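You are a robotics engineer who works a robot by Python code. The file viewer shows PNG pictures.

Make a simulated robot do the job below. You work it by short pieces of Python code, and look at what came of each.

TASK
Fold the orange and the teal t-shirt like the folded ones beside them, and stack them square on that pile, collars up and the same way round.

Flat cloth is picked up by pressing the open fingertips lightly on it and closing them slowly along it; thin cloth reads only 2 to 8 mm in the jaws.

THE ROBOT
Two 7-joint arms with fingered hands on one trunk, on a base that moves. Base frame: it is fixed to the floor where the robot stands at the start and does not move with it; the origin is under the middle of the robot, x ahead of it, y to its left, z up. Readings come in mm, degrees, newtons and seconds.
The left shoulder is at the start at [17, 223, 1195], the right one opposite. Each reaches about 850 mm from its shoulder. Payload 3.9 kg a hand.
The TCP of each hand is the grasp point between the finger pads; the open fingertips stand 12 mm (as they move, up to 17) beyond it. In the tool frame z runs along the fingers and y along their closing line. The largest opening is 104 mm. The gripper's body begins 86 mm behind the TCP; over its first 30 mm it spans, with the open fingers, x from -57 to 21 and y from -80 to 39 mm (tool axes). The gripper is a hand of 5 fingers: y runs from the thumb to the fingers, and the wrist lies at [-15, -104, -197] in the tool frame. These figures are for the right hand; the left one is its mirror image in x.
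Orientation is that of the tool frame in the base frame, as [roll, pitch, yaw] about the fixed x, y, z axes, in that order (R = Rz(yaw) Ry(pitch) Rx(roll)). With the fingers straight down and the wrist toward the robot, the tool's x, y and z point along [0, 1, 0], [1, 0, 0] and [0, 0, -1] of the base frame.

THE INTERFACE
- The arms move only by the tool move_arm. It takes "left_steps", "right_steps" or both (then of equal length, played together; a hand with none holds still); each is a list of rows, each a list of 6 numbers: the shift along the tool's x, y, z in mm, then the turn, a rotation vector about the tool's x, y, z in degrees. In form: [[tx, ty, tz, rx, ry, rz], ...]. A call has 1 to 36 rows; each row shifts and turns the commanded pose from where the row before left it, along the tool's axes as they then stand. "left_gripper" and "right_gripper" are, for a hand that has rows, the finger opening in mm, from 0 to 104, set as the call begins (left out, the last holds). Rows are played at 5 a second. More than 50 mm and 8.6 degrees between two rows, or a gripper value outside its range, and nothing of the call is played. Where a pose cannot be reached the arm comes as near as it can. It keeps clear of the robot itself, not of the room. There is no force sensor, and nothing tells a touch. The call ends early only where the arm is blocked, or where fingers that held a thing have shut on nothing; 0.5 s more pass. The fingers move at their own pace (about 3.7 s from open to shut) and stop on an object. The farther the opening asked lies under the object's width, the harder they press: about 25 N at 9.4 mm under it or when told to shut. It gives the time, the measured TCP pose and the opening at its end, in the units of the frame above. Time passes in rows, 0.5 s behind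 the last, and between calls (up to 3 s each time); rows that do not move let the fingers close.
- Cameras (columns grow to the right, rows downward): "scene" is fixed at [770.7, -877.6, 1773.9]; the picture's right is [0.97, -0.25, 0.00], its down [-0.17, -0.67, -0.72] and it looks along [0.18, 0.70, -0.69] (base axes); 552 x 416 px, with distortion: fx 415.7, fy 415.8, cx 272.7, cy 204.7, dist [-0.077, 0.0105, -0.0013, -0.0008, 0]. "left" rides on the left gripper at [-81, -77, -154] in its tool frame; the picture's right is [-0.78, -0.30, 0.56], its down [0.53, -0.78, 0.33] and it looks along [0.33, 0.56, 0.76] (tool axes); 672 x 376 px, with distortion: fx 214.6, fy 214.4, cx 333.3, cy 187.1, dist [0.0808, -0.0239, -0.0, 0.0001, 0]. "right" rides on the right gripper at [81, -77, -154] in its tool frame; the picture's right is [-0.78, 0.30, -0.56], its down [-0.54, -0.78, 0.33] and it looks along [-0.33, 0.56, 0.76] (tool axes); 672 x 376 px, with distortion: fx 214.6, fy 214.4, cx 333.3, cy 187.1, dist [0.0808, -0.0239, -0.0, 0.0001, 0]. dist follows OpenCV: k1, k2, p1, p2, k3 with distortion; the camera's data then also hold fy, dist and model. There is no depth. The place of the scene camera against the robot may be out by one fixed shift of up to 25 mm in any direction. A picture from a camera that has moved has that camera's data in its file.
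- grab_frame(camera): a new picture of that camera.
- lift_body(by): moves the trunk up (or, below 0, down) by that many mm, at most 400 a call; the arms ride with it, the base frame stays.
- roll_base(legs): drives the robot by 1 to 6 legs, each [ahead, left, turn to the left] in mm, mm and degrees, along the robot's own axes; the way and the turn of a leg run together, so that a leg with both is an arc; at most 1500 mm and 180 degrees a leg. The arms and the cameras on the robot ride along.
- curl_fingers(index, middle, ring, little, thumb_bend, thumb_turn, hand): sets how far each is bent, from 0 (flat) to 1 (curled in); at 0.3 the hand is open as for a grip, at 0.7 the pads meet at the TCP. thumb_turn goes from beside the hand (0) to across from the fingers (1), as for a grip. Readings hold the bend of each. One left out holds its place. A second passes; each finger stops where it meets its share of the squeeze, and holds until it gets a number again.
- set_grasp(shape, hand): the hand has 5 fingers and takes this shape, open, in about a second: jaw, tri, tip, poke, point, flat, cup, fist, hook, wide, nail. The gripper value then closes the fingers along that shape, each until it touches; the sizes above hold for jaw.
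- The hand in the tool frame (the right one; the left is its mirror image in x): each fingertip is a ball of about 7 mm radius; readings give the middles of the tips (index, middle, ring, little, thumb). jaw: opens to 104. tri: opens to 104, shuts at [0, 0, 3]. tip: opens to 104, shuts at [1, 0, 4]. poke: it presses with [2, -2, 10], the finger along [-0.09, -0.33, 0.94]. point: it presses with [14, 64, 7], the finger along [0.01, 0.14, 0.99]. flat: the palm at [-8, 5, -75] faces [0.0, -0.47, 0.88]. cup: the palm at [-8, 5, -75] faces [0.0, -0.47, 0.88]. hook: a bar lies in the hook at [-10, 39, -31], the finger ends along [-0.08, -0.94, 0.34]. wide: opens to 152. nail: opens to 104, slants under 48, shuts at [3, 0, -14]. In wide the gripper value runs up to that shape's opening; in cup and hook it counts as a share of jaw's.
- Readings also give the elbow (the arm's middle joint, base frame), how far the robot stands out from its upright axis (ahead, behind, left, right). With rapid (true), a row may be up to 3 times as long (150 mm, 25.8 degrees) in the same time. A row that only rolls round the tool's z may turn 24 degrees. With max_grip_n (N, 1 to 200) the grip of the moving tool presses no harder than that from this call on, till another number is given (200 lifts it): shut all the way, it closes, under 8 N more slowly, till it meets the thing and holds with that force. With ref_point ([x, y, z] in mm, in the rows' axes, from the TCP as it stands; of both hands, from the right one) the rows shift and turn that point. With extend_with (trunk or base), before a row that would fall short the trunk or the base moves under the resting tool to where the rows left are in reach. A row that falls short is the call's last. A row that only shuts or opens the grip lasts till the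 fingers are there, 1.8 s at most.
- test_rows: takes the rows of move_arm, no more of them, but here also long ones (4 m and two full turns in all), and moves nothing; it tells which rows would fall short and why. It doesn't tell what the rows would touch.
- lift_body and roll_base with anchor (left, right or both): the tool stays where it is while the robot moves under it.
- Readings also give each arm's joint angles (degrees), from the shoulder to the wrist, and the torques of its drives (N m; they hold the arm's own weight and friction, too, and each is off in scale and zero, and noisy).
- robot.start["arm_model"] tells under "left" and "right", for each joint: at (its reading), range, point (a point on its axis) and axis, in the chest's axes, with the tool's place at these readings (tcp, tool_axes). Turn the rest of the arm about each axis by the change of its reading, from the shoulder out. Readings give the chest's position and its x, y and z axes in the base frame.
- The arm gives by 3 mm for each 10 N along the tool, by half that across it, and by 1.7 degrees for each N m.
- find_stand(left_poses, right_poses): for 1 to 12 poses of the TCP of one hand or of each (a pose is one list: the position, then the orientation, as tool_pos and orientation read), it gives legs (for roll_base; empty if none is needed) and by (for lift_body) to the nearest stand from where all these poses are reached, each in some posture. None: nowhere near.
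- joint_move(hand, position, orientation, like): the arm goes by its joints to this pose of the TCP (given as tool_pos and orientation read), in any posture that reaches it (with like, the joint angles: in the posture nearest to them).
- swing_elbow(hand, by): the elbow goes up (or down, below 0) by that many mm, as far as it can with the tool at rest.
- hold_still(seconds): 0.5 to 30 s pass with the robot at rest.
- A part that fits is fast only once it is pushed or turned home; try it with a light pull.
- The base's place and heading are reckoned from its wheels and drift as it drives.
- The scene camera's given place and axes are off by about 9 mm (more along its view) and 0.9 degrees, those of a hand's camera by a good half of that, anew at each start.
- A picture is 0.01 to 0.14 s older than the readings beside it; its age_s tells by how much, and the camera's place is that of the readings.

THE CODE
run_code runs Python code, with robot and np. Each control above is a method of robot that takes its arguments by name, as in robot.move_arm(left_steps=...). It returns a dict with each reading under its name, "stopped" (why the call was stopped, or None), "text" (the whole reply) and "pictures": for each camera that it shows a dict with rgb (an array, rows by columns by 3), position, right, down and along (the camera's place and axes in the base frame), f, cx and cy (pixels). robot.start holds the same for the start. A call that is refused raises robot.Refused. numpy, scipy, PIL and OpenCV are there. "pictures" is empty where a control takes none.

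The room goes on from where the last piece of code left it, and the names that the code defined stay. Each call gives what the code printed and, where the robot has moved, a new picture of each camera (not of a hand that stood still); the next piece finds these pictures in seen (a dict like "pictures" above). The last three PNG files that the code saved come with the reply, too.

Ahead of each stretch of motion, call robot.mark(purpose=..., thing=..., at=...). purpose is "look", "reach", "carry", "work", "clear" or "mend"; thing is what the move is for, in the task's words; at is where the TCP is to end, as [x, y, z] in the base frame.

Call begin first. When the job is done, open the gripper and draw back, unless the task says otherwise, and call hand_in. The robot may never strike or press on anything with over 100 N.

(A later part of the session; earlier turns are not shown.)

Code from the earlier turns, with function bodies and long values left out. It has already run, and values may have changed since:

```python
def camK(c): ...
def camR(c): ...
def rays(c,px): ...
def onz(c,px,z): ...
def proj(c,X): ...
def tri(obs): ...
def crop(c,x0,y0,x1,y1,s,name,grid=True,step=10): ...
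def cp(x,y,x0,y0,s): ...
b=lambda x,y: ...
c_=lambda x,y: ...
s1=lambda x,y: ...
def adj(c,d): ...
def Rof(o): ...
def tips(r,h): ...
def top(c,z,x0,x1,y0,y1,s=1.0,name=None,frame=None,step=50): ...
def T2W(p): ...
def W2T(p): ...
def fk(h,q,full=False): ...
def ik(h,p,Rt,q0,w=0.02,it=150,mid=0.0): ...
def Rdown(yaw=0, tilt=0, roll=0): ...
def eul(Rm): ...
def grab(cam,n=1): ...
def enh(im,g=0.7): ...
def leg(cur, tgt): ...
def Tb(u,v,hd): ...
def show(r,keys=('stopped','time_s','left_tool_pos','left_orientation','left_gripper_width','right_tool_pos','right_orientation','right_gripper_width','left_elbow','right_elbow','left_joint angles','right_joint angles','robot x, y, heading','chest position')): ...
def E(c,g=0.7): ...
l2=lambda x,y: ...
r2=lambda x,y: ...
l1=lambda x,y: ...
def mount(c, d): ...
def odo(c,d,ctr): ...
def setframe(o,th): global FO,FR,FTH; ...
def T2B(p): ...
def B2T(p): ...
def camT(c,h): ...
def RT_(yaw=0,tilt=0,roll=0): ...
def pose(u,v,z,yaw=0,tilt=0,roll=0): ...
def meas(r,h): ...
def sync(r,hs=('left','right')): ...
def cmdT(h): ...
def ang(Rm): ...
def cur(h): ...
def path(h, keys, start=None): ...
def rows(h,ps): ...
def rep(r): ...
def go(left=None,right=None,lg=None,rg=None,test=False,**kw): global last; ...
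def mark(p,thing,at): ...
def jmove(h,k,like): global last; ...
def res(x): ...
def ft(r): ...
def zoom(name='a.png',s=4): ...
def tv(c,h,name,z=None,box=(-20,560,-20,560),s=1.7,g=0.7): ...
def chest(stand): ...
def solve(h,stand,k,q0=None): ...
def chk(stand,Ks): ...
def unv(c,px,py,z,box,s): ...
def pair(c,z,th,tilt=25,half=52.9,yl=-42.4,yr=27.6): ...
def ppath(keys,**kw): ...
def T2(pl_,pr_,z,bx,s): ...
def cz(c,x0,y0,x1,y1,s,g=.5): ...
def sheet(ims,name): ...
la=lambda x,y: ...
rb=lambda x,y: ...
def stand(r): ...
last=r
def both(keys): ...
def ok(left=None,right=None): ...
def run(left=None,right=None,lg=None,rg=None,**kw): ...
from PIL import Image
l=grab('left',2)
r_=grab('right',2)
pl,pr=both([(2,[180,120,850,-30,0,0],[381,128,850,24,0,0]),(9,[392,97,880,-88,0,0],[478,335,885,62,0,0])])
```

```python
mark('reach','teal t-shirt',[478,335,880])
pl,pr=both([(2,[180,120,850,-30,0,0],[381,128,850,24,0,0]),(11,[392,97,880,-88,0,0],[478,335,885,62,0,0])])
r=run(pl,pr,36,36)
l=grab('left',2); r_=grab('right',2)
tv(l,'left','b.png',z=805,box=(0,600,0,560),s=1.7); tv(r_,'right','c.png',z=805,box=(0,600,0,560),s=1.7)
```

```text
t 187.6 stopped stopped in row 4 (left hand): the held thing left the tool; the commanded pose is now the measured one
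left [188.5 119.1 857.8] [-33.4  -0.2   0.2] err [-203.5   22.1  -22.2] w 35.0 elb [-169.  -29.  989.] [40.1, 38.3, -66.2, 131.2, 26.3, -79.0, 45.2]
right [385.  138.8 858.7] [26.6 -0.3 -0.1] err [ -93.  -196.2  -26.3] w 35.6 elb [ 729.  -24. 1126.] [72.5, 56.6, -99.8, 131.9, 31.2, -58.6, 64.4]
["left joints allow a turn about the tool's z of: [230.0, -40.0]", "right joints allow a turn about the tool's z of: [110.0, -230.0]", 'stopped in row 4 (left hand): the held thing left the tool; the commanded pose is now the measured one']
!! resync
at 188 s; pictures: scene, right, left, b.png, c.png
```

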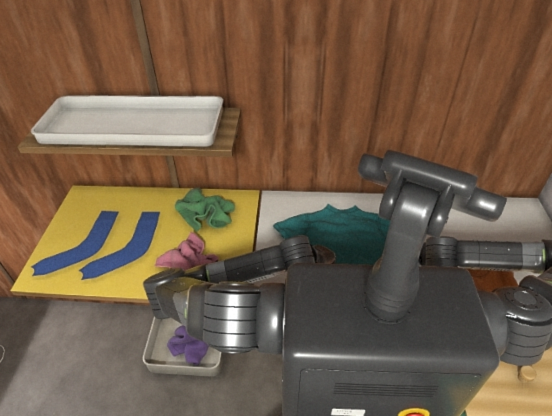

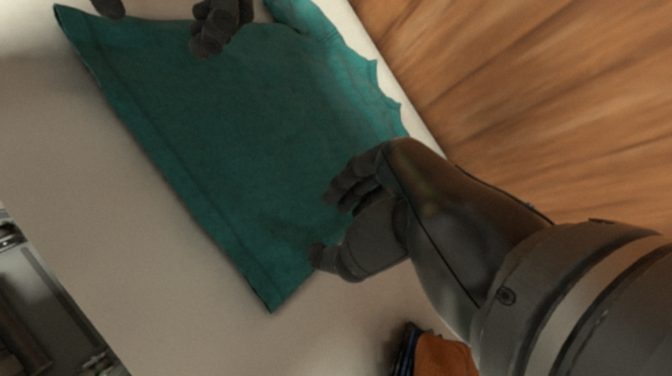

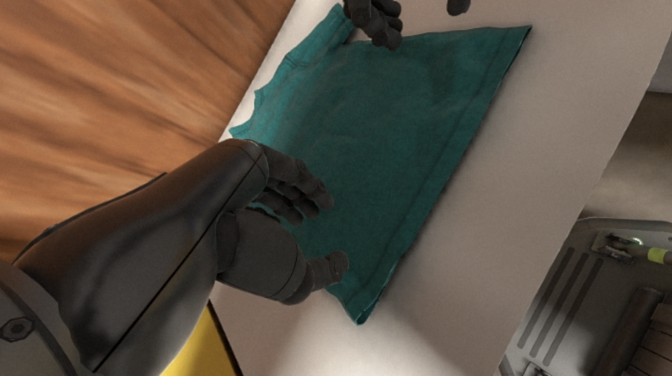

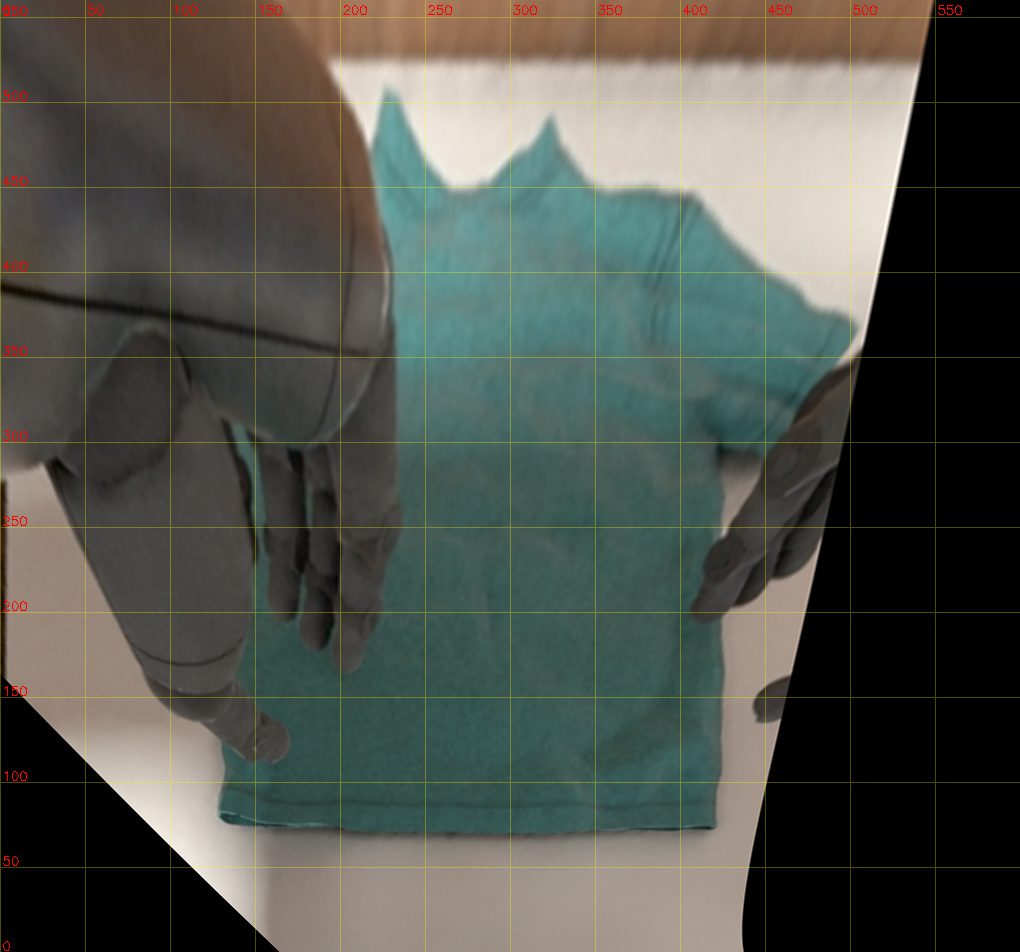

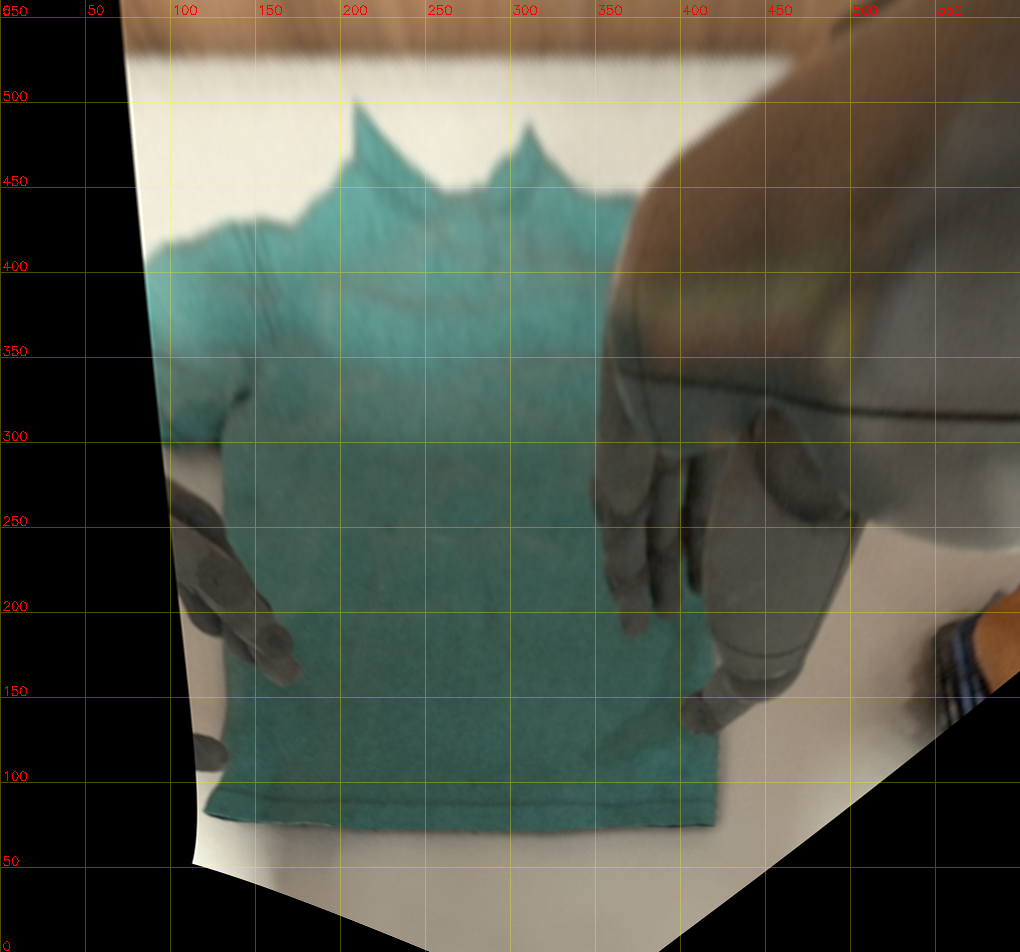

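```python
mark('reach','teal t-shirt',[478,335,880])
pl,pr=both([(11,[400,97,875,-88,0,0],[478,338,880,62,0,0])])
r=run(pl,pr,36,36)
l=grab('left',2); r_=grab('right',2)
tv(l,'left','b.png',z=805,box=(200,600,0,500),s=2); tv(r_,'right','c.png',z=805,box=(200,600,0,500),s=2)
```

```text
t 190.9 stopped None
left [400.3  97.2 875.1] [-87.9  -0.2  -0.2] err [0.3 0.2 0.1] w 36.0 elb [  -1.   70. 1015.] [57.6, 7.1, -76.4, 100.7, 59.0, -66.3, -2.0]
right [477.8 339.4 878.9] [62.  -0.   0.2] err [-0.2  1.4 -1.1] w 35.6 elb [ 687.   29. 1147.] [80.7, 45.7, -93.5, 71.6, 114.1, -49.2, -49.0]
["left joints allow a turn about the tool's z of: [110.0, -90.0]", "right joints allow a turn about the tool's z of: [20.0, -60.0]"]
at 191 s; pictures: scene, right, left, b.png, c.png
```

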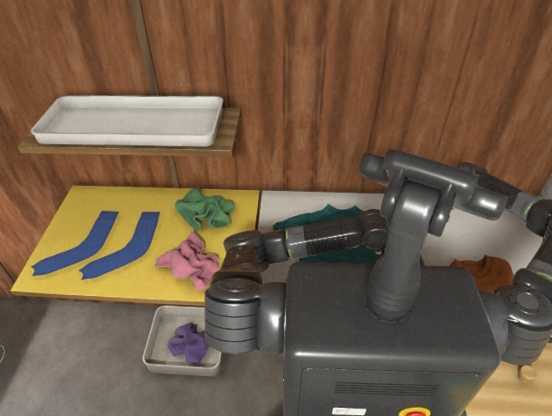

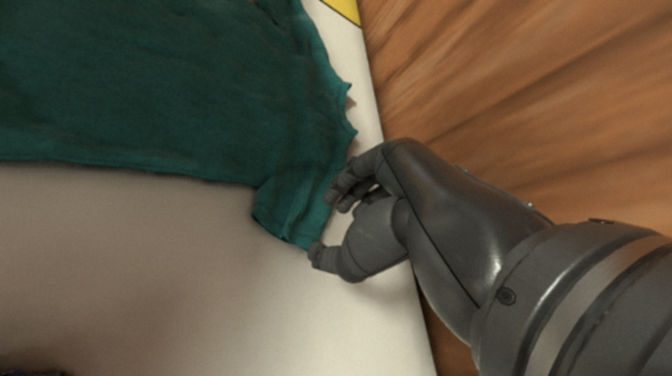

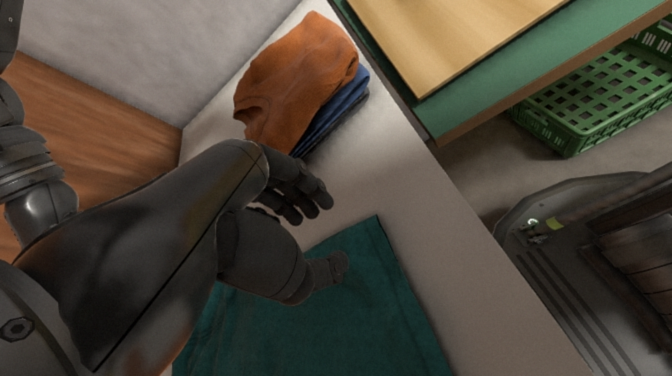

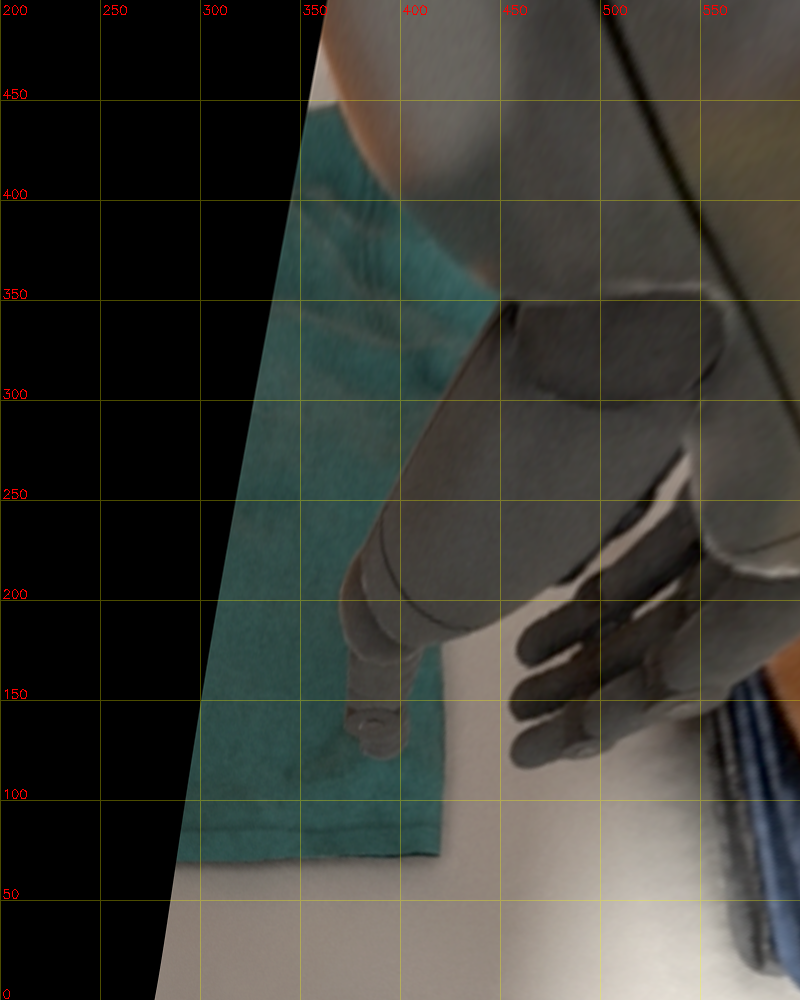

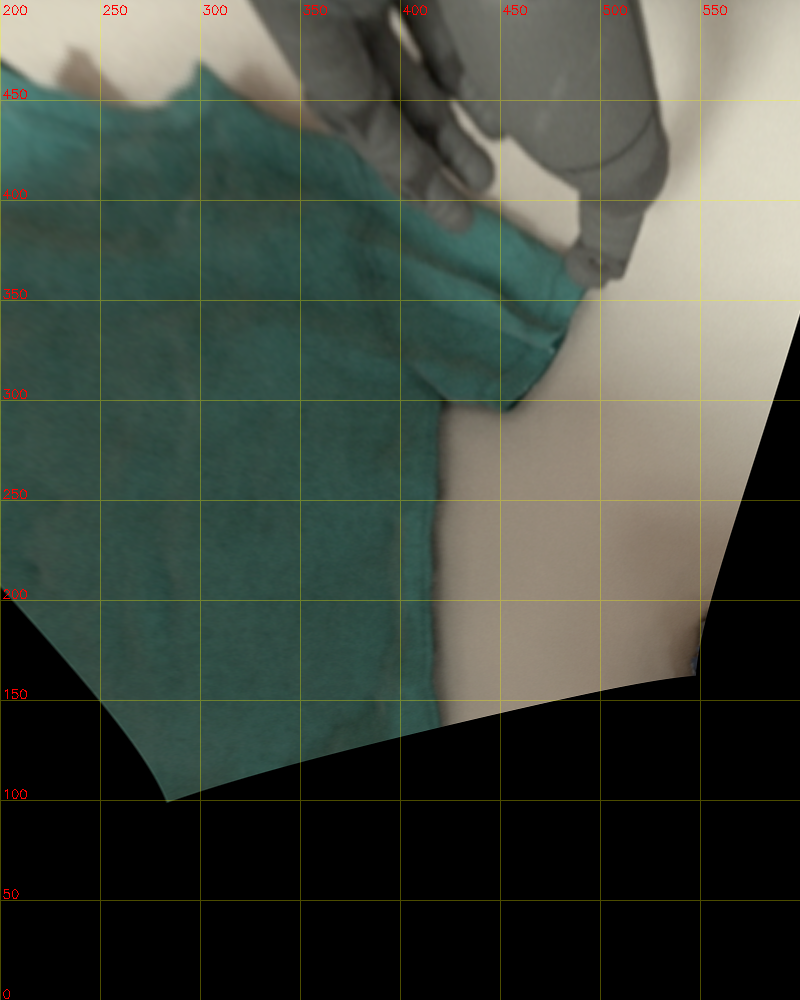

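```python
mark('reach','teal t-shirt',[461,345,811])
pl,pr=both([(3,[399.5,93,828,-90,0,0],[461,345,830,60,0,0]),(3,[399.5,93,811,-90,0,0],[461,345,811,60,0,0])])
r=run(pl,pr,30,36)
l,r_=zoom()
```

```text
t 192.6 stopped None
left [400.3  92.7 812.9] [-90.1  -0.1   0. ] err [ 0.8 -0.3  1.9] w 29.8 elb [ -3.  52. 990.] [52.6, 7.4, -80.0, 95.3, 57.0, -59.8, -8.7]
right [460.1 347.1 813.1] [60.1  0.2  0.1] err [-0.9  2.1  2.1] w 36.1 elb [ 663.   42. 1114.] [74.6, 40.1, -94.7, 64.7, 114.9, -42.6, -51.9]
["left joints allow a turn about the tool's z of: [90.0, -90.0]", "right joints allow a turn about the tool's z of: [10.0, -40.0]"]
at 193 s; pictures: scene, right, left, a.png
```

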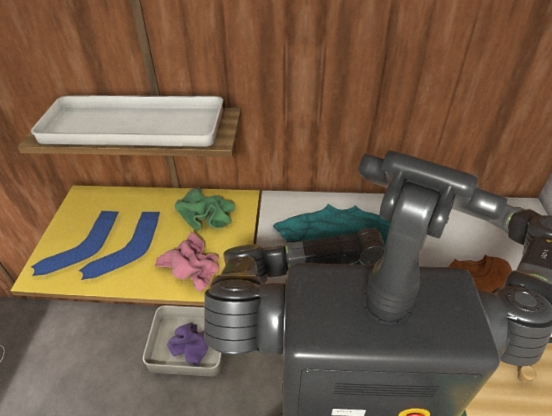

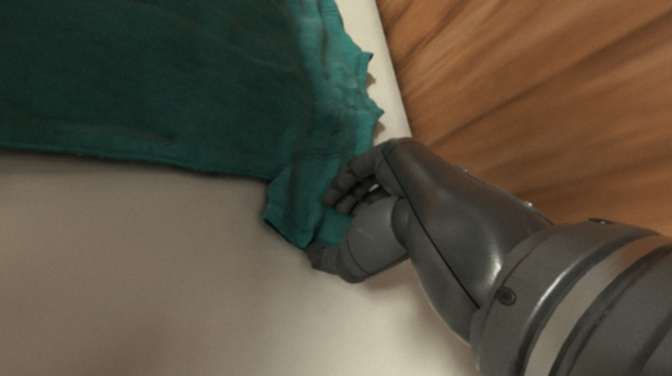

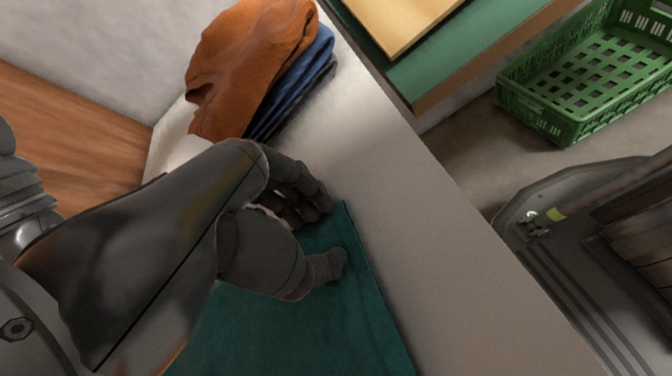

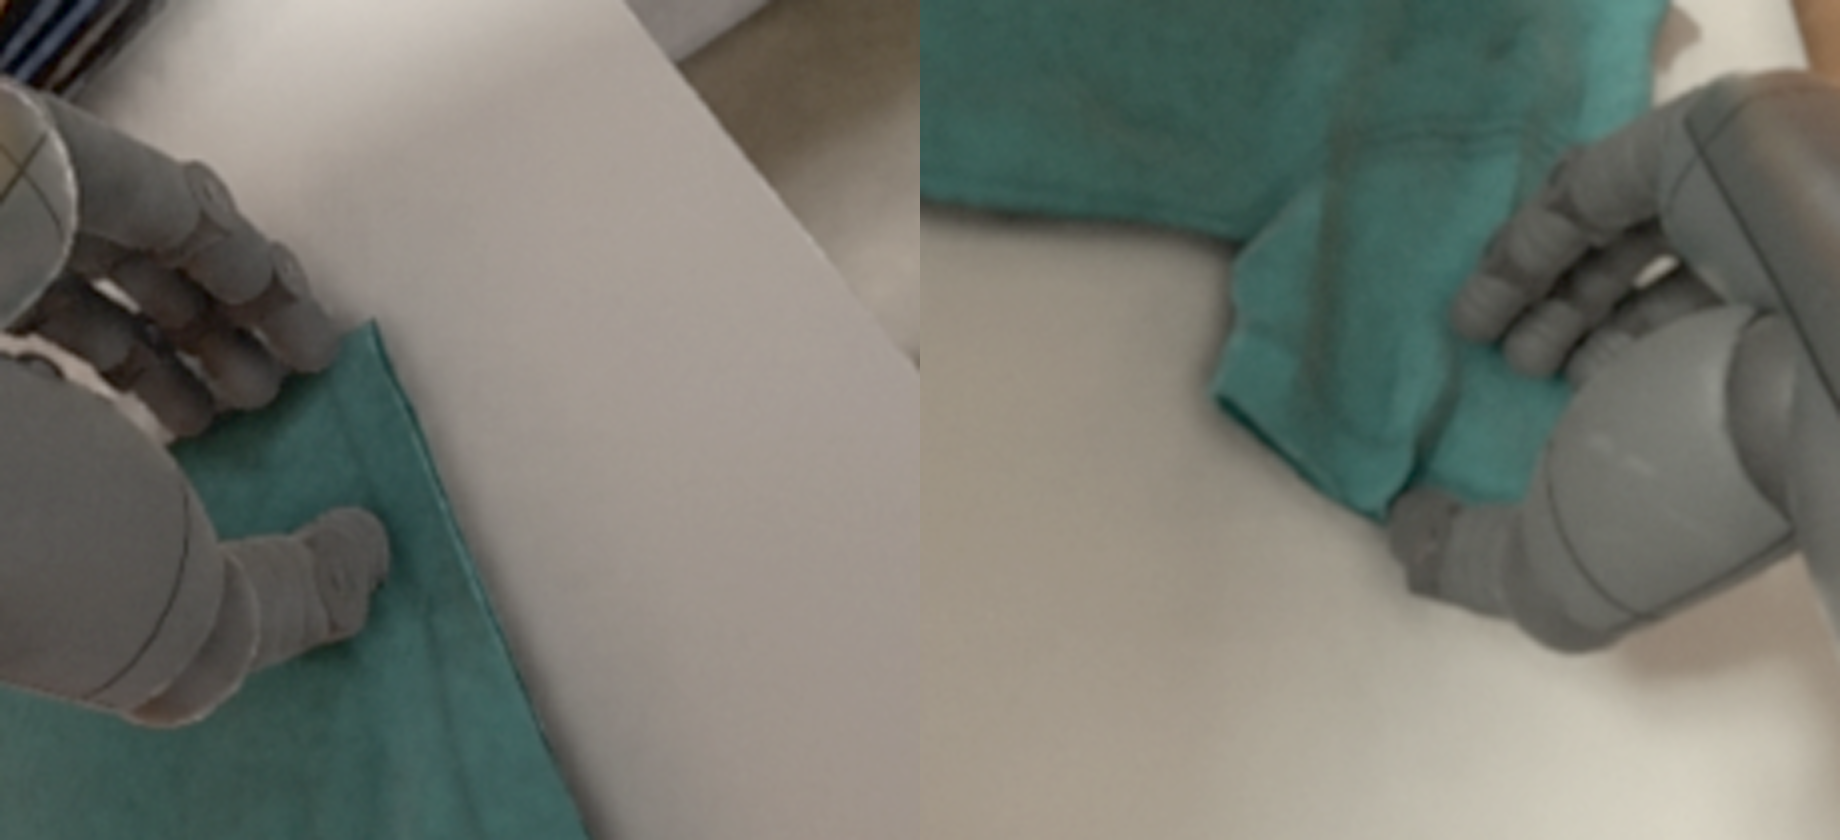

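```python
mark('work','teal t-shirt',[450,351,811])
pl,pr=both([(7,[387.5,93,811,-90,0,0],[449.7,351.5,811,60,0,0]),(2,[387.5,93,811,-90,0,0],[449.7,351.5,811,60,0,0])])
r=run(pl,pr,0,0)
mark('work','teal t-shirt',[380,353,876])
pl,pr=both([(3,[381,93,824,-90,2,0],[427,352,850,68,-2,0]),(3,[368,93,832,-90,6,0],[380,353,876,80,-6,0])])
r=run(pl,pr,0,0)
l,r_=zoom()
pl,pr=both([(3,[352,93,833,-90,11,0],[320,354,872,90,-11,0]),(4,[335,93,823,-90,18,0],[264,355,828,100,-18,0])])
go(pl,pr,test=True)
```

```text
t 195.0 stopped None
left [388.7  93.3 813.4] [-90.1   0.1   0. ] err [1.2 0.3 2.4] w 0.0 elb [-14.  52. 989.] [52.4, 9.5, -79.7, 97.1, 57.3, -59.7, -9.1]
right [449.3 354.  813.6] [60.   0.1 -0.2] err [-0.4  2.5  2.6] w 0.0 elb [ 653.   49. 1113.] [74.8, 38.2, -94.6, 63.3, 114.2, -42.6, -51.0]
["left joints allow a turn about the tool's z of: [100.0, -90.0]", "right joints allow a turn about the tool's z of: [10.0, -40.0]"]
t 196.9 stopped None
left [368.3  93.1 831.9] [-90.1   5.9   0. ] err [ 0.3  0.1 -0.1] w 0.0 elb [-51.  42. 988.] [50.8, 16.0, -77.0, 103.5, 59.7, -55.8, -11.5]
right [380.  354.7 875.7] [80.1 -5.9  0.3] err [ 0.   1.7 -0.3] w 0.0 elb [ 597.   89. 1144.] [82.4, 26.9, -94.1, 57.3, 114.5, -60.4, -59.3]
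["left joints allow a turn about the tool's z of: [170.0, -100.0]", "right joints allow a turn about the tool's z of: [180.0, -30.0]"]
left 7 max step [5.7 1.8]
right 7 max step [21.9  4. ]
every row is in reach
at 197 s; pictures: scene, right, left, a.png
```

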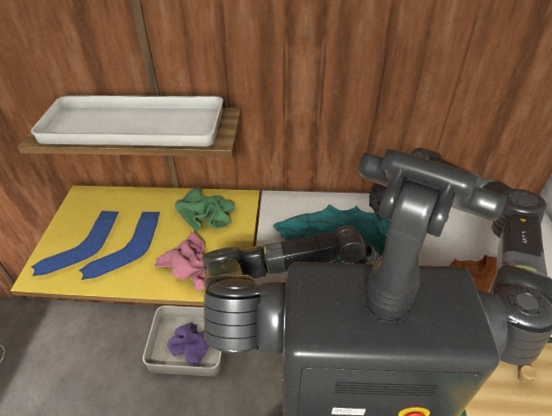

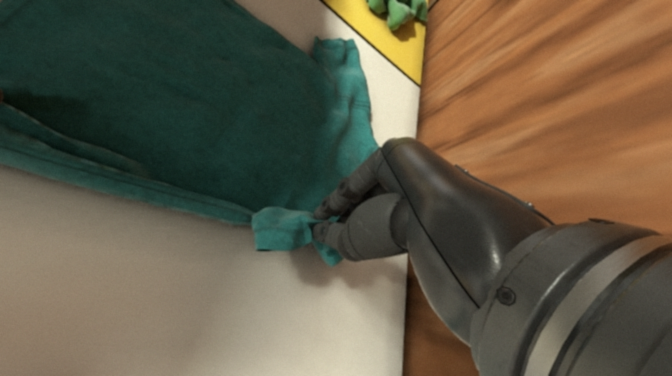

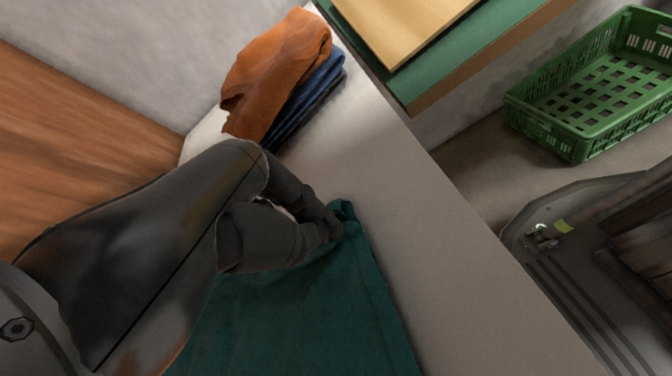

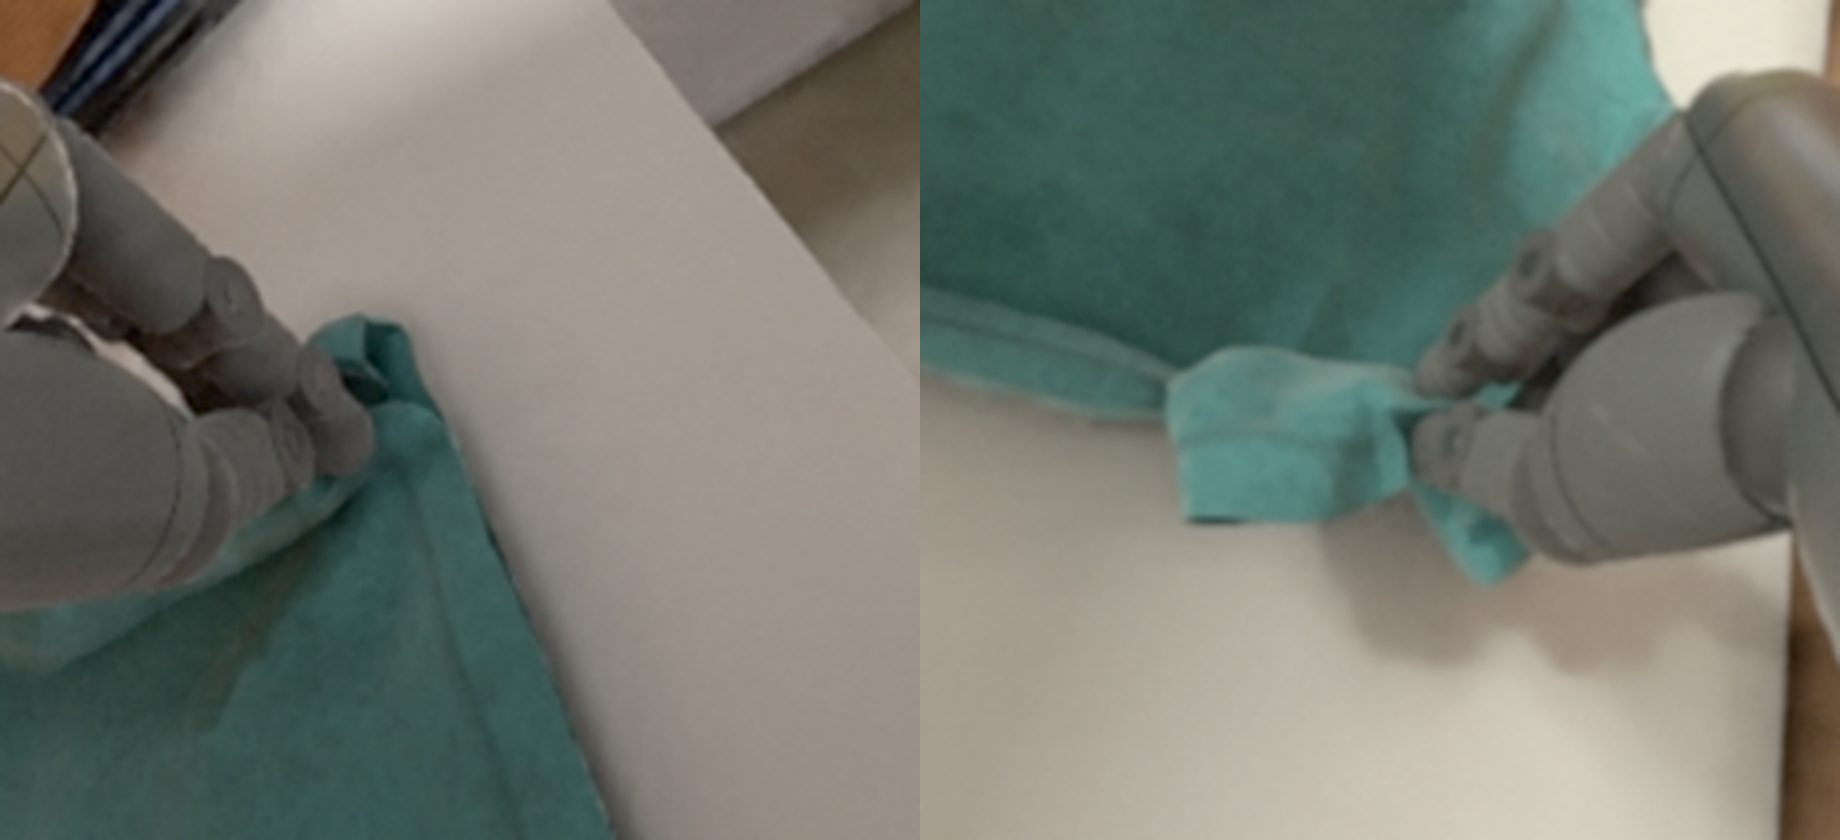

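```python
mark('work','teal t-shirt',[264,355,828])
r=run(pl,pr,0,0)
l=grab('left',2); r_=grab('right',2)
tv(l,'left','b.png',z=808,box=(150,450,30,300),s=3); tv(r_,'right','c.png',z=808,box=(100,500,50,500),s=2)
l,r_=zoom()
```

```text
t 198.8 stopped None
left [333.6  93.6 823.4] [-89.8  18.2   0. ] err [-1.4  0.6  0.4] w 0.0 elb [-111.    3.  976.] [43.8, 27.0, -74.1, 106.7, 69.1, -41.4, -26.3]
right [261.8 356.4 826.4] [ 99.8 -17.9   0. ] err [-2.2  1.4 -1.6] w 0.0 elb [ 423.  109. 1121.] [78.8, -4.3, -97.0, 24.3, 109.3, -70.5, -76.5]
["left joints allow a turn about the tool's z of: [140.0, -110.0]", "right joints allow a turn about the tool's z of: [150.0, 0.0]"]
at 200 s; pictures: scene, right, left, b.png, c.png, a.png
```

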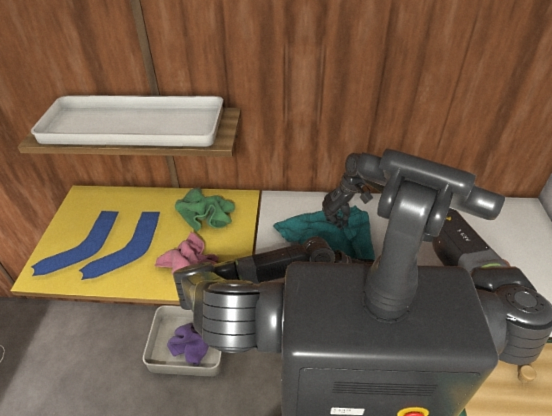

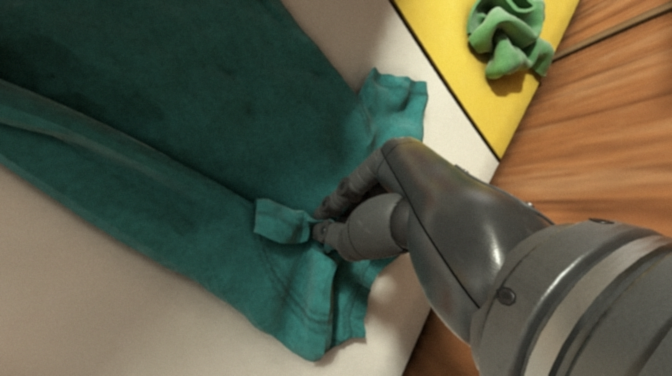

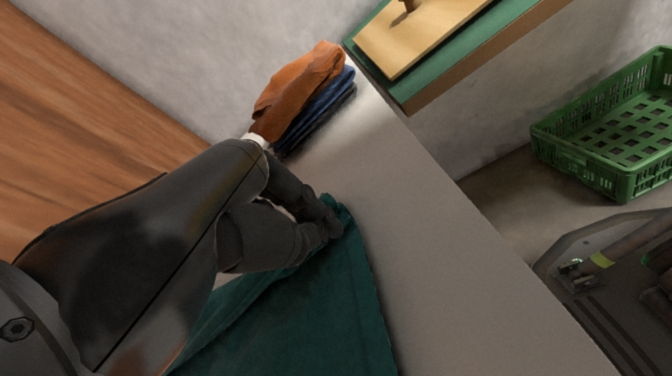

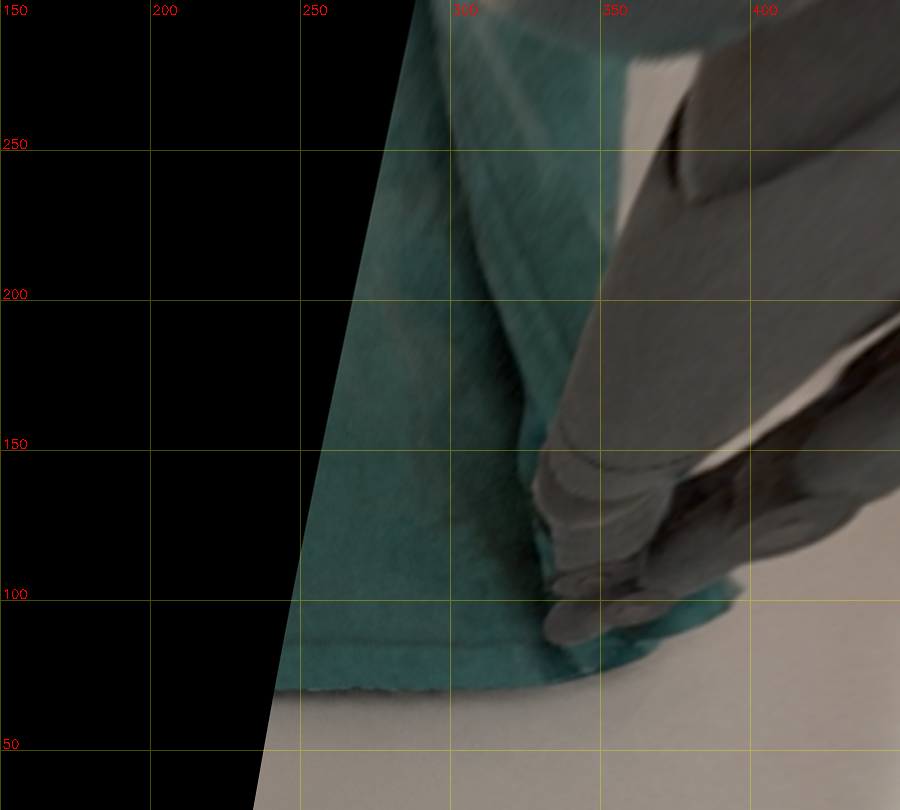

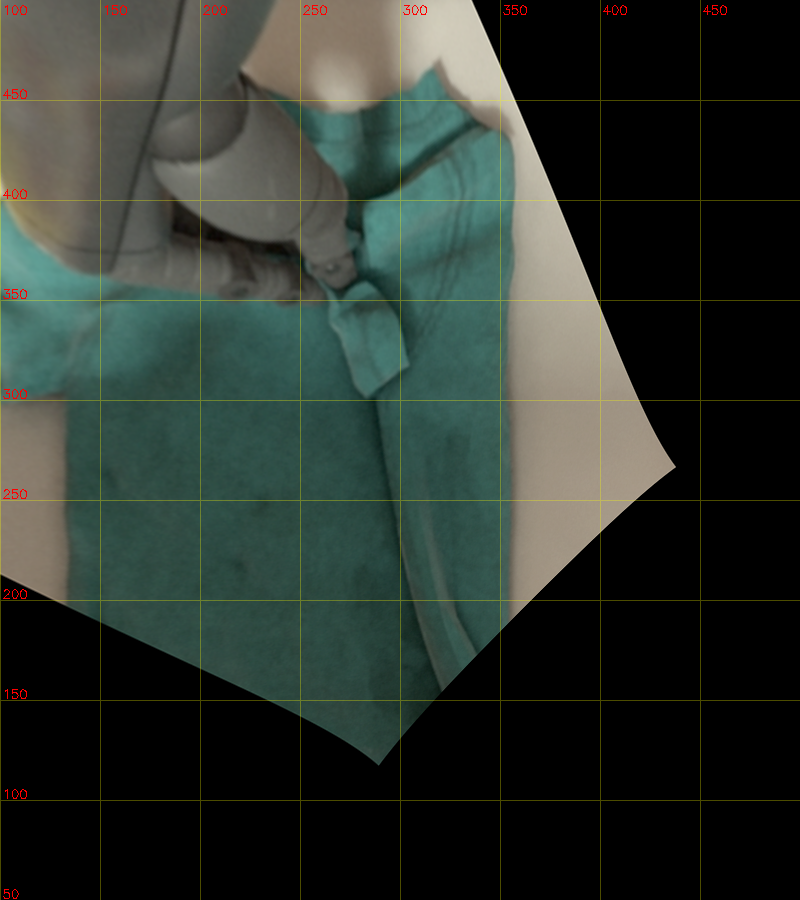

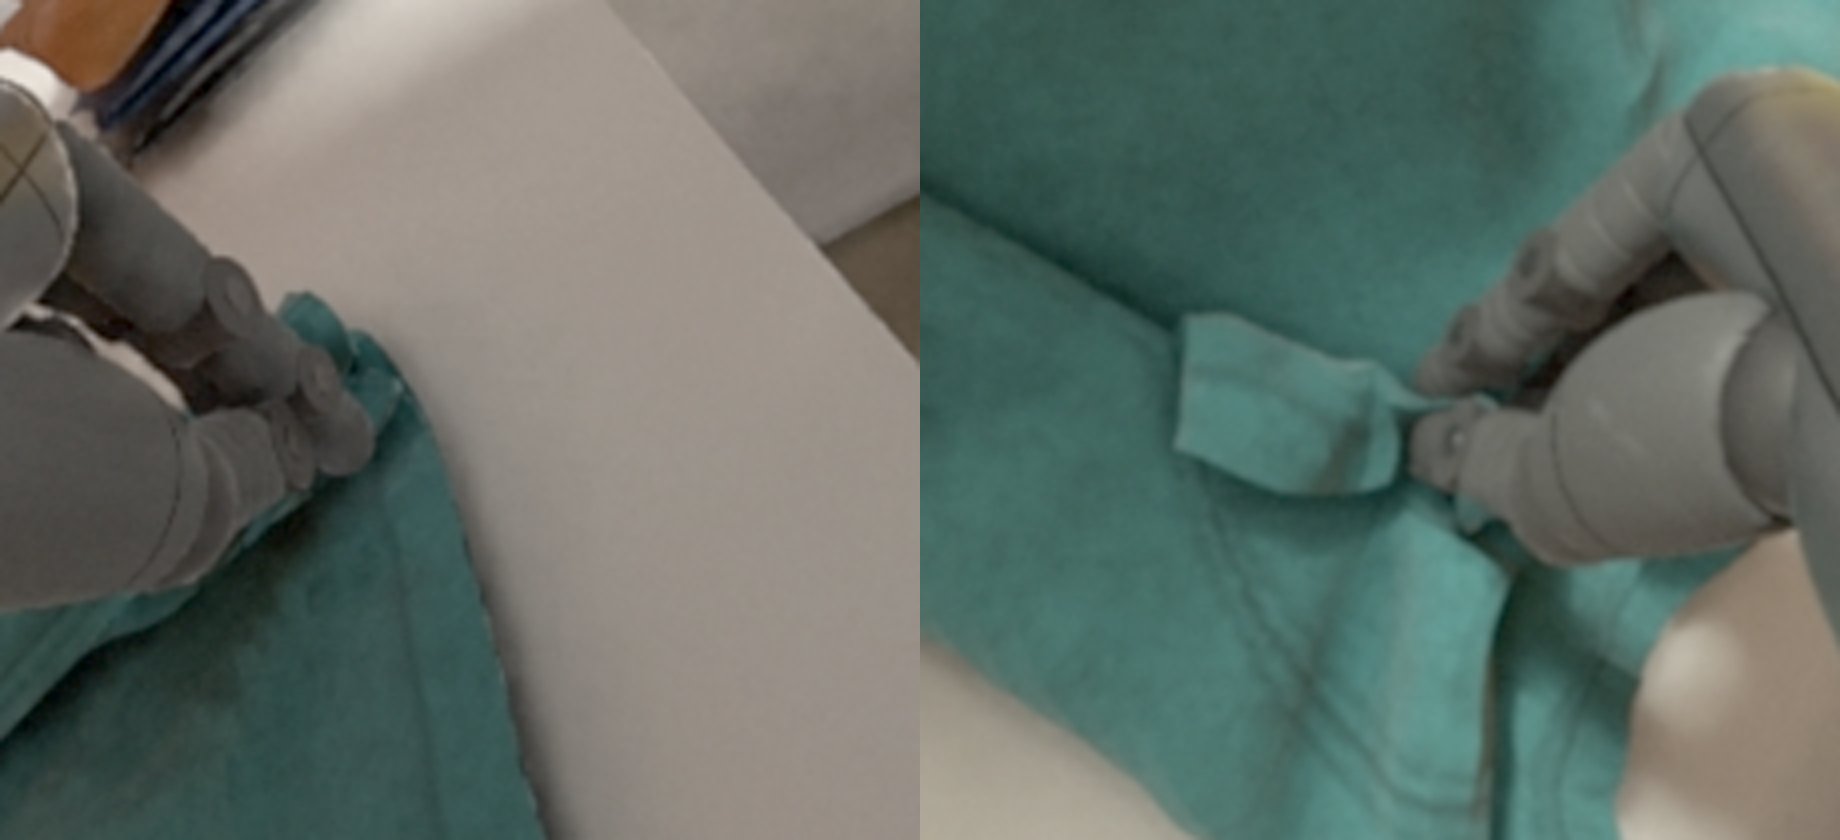

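```python
import cv2
c=grab('left',6)
def big(c,x0,y0,x1,y1,s,name,g=0.6,gain=1.0):
    im=np.asarray(c['rgb']).astype(np.float32)[y0:y1,x0:x1]
    im=cv2.resize(im,None,fx=s,fy=s,interpolation=cv2.INTER_CUBIC)
    im=np.clip(255*(np.clip(im*gain,0,255)/255)**g,0,255).astype(np.uint8)
    Image.fromarray(im).save(name)
big(c,270,170,390,280,9,'a.png',0.8,1.8)
print(last['left_fingertips'],last['left_bend'])
```

```text
[[-6.3, -2.8, 2.1], [10.8, 6.6, 4.9], [26.4, -0.1, 0.3], [43.3, 1.8, -13.0], [3.2, 1.9, 0.8]] [0.72, 0.7, 0.72, 0.72, 0.7, 1.0]
at 200 s; pictures: a.png
```

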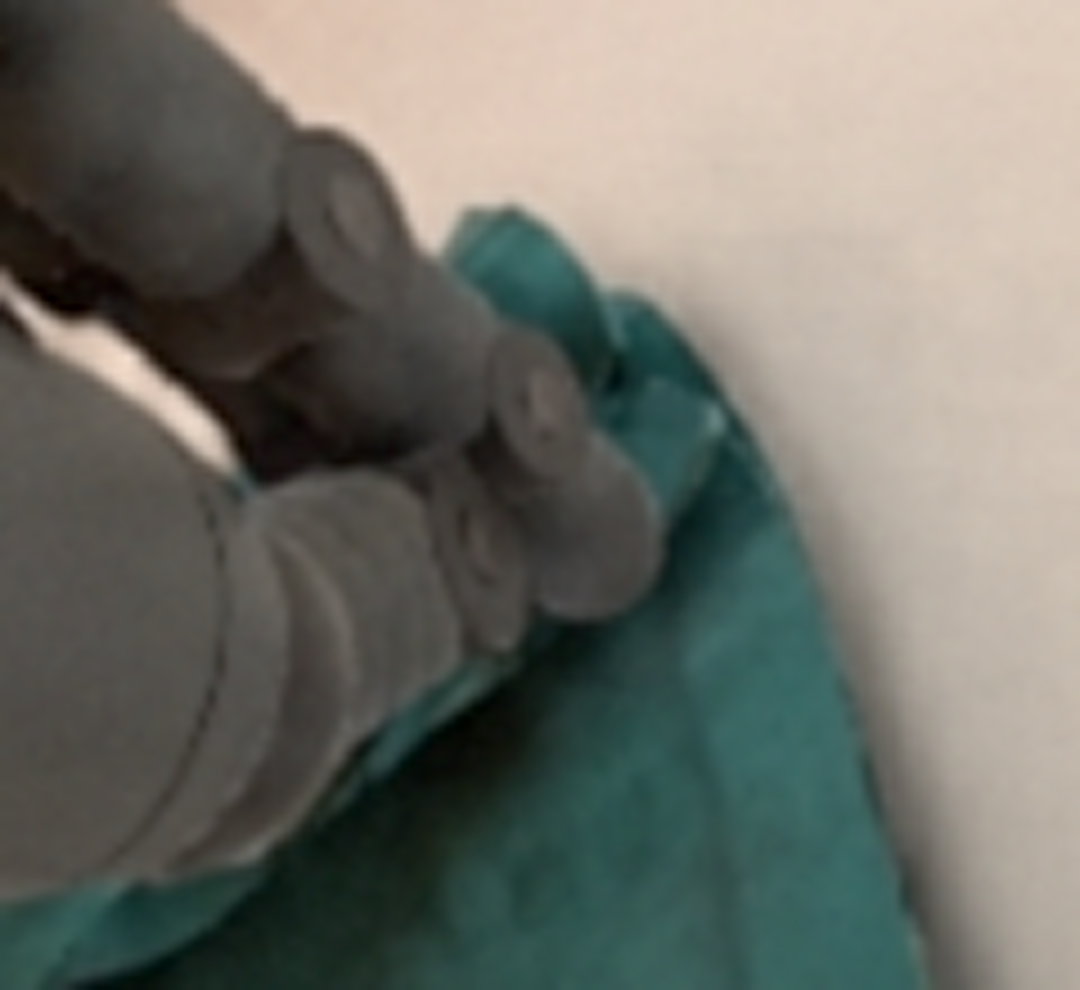

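```python
mark('clear','teal t-shirt',[215,348,828])
pl,pr=both([(4,[318,90,824,-90,13,0],[246,352,828,94,-12,0]),(4,[284,88,823,-90,8,0],[212,346,827,86,-6,0]),(3,[268,92,875,-80,4,0],[205,335,880,76,0,0])])
r=run(pl,pr,30,32)
l=grab('left',2); r_=grab('right',2)
tv(l,'left','b.png',z=808,box=(150,450,30,300),s=3); tv(r_,'right','c.png',z=808,box=(0,450,50,500),s=2)
```

```text
t 203.1 stopped None
left [267.9  91.5 874.8] [-80.    4.2   0. ] err [-0.1 -0.5 -0.2] w 28.1 elb [-142.   17. 1011.] [50.4, 32.9, -71.1, 122.0, 57.7, -61.1, 0.2]
right [204.3 336.7 879. ] [76.2  0.2  0. ] err [-0.7  1.7 -1. ] w 32.2 elb [ 517.  112. 1141.] [82.5, 12.2, -96.7, 59.8, 109.6, -46.7, -39.3]
["left joints allow a turn about the tool's z of: [190.0, -80.0]", "right joints allow a turn about the tool's z of: [20.0, -30.0]"]
at 203 s; pictures: scene, right, left, b.png, c.png
```

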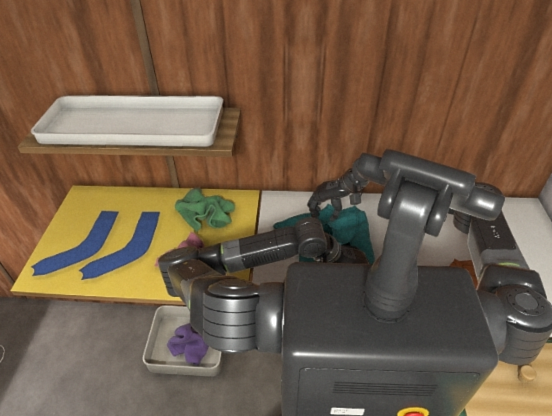

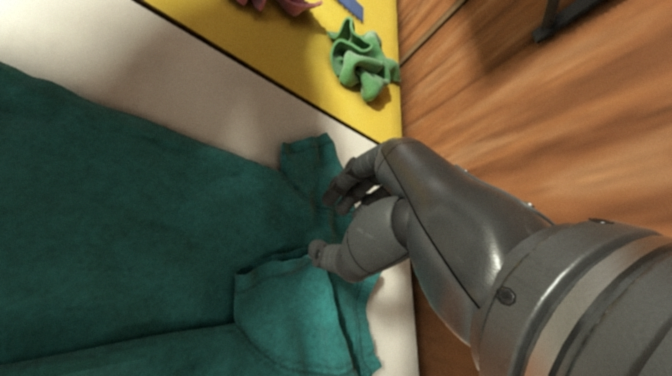

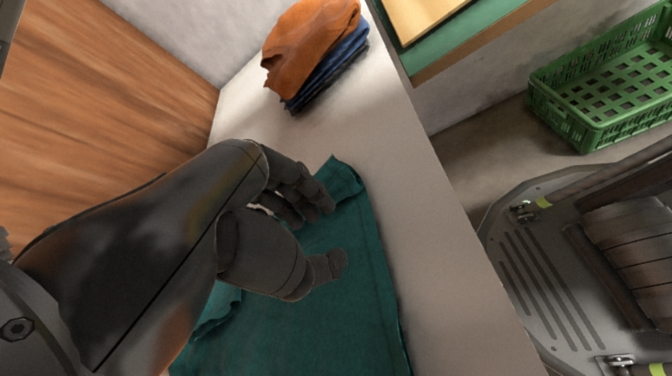

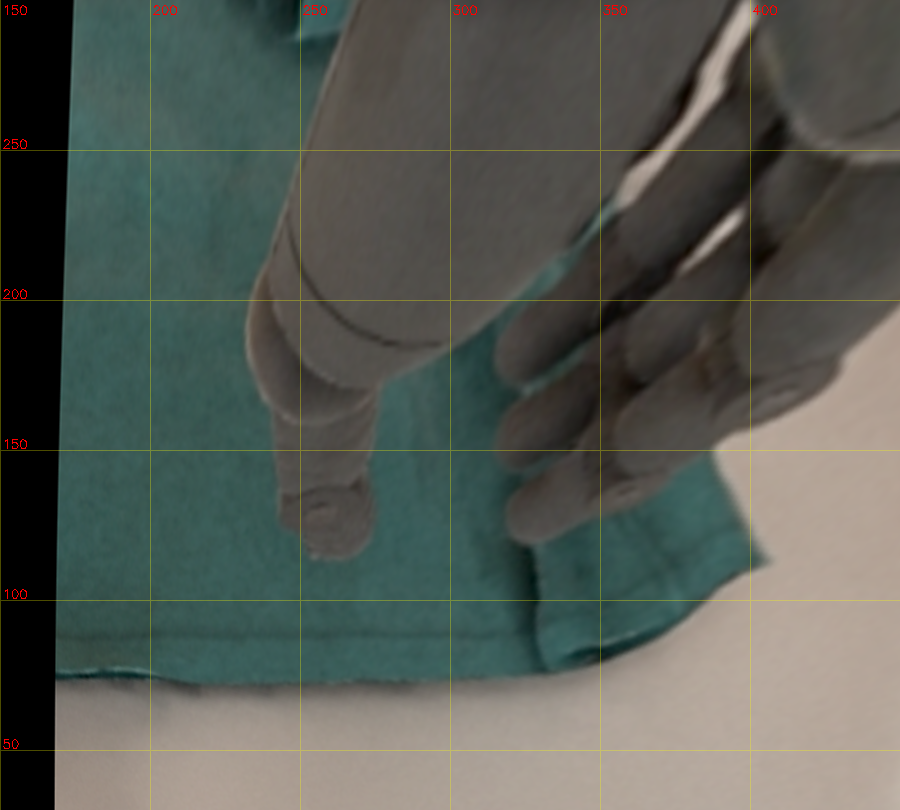

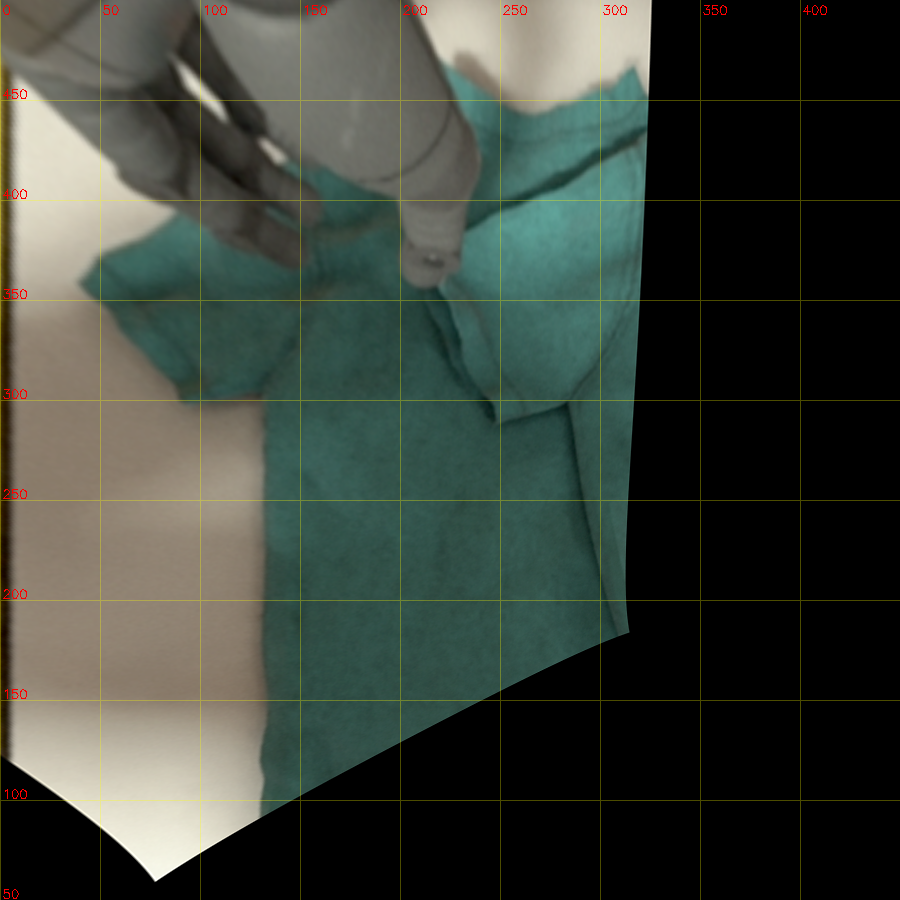

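```python
cA=l
mark('mend','teal t-shirt',[425,90,868])
pl=path('left',[(6,[425,90,872,-88,0,0])])
r=run(pl,None,30,None)
cB=grab('left',4)
big(cA,290,130,410,230,8,'a.png',0.8,1.6); big(cB,250,180,450,376,5,'b.png',0.8,1.6)
```

```text
t 205.4 stopped None
left [424.4  90.  872.2] [-87.7   0.2  -0.1] err [-0.6 -0.   0.2] w 28.1 elb [  22.   69. 1013.] [57.2, 3.1, -77.5, 98.0, 56.8, -65.8, -0.3]
right [205.2 336.7 879. ] [76.2  0.2  0. ] err [ 0.2  1.7 -1. ] w 32.2 elb [ 517.  112. 1141.] [82.5, 12.2, -96.7, 59.9, 109.6, -46.7, -39.3]
["left joints allow a turn about the tool's z of: [50.0, -80.0]"]
at 205 s; pictures: scene, left, a.png, b.png
```

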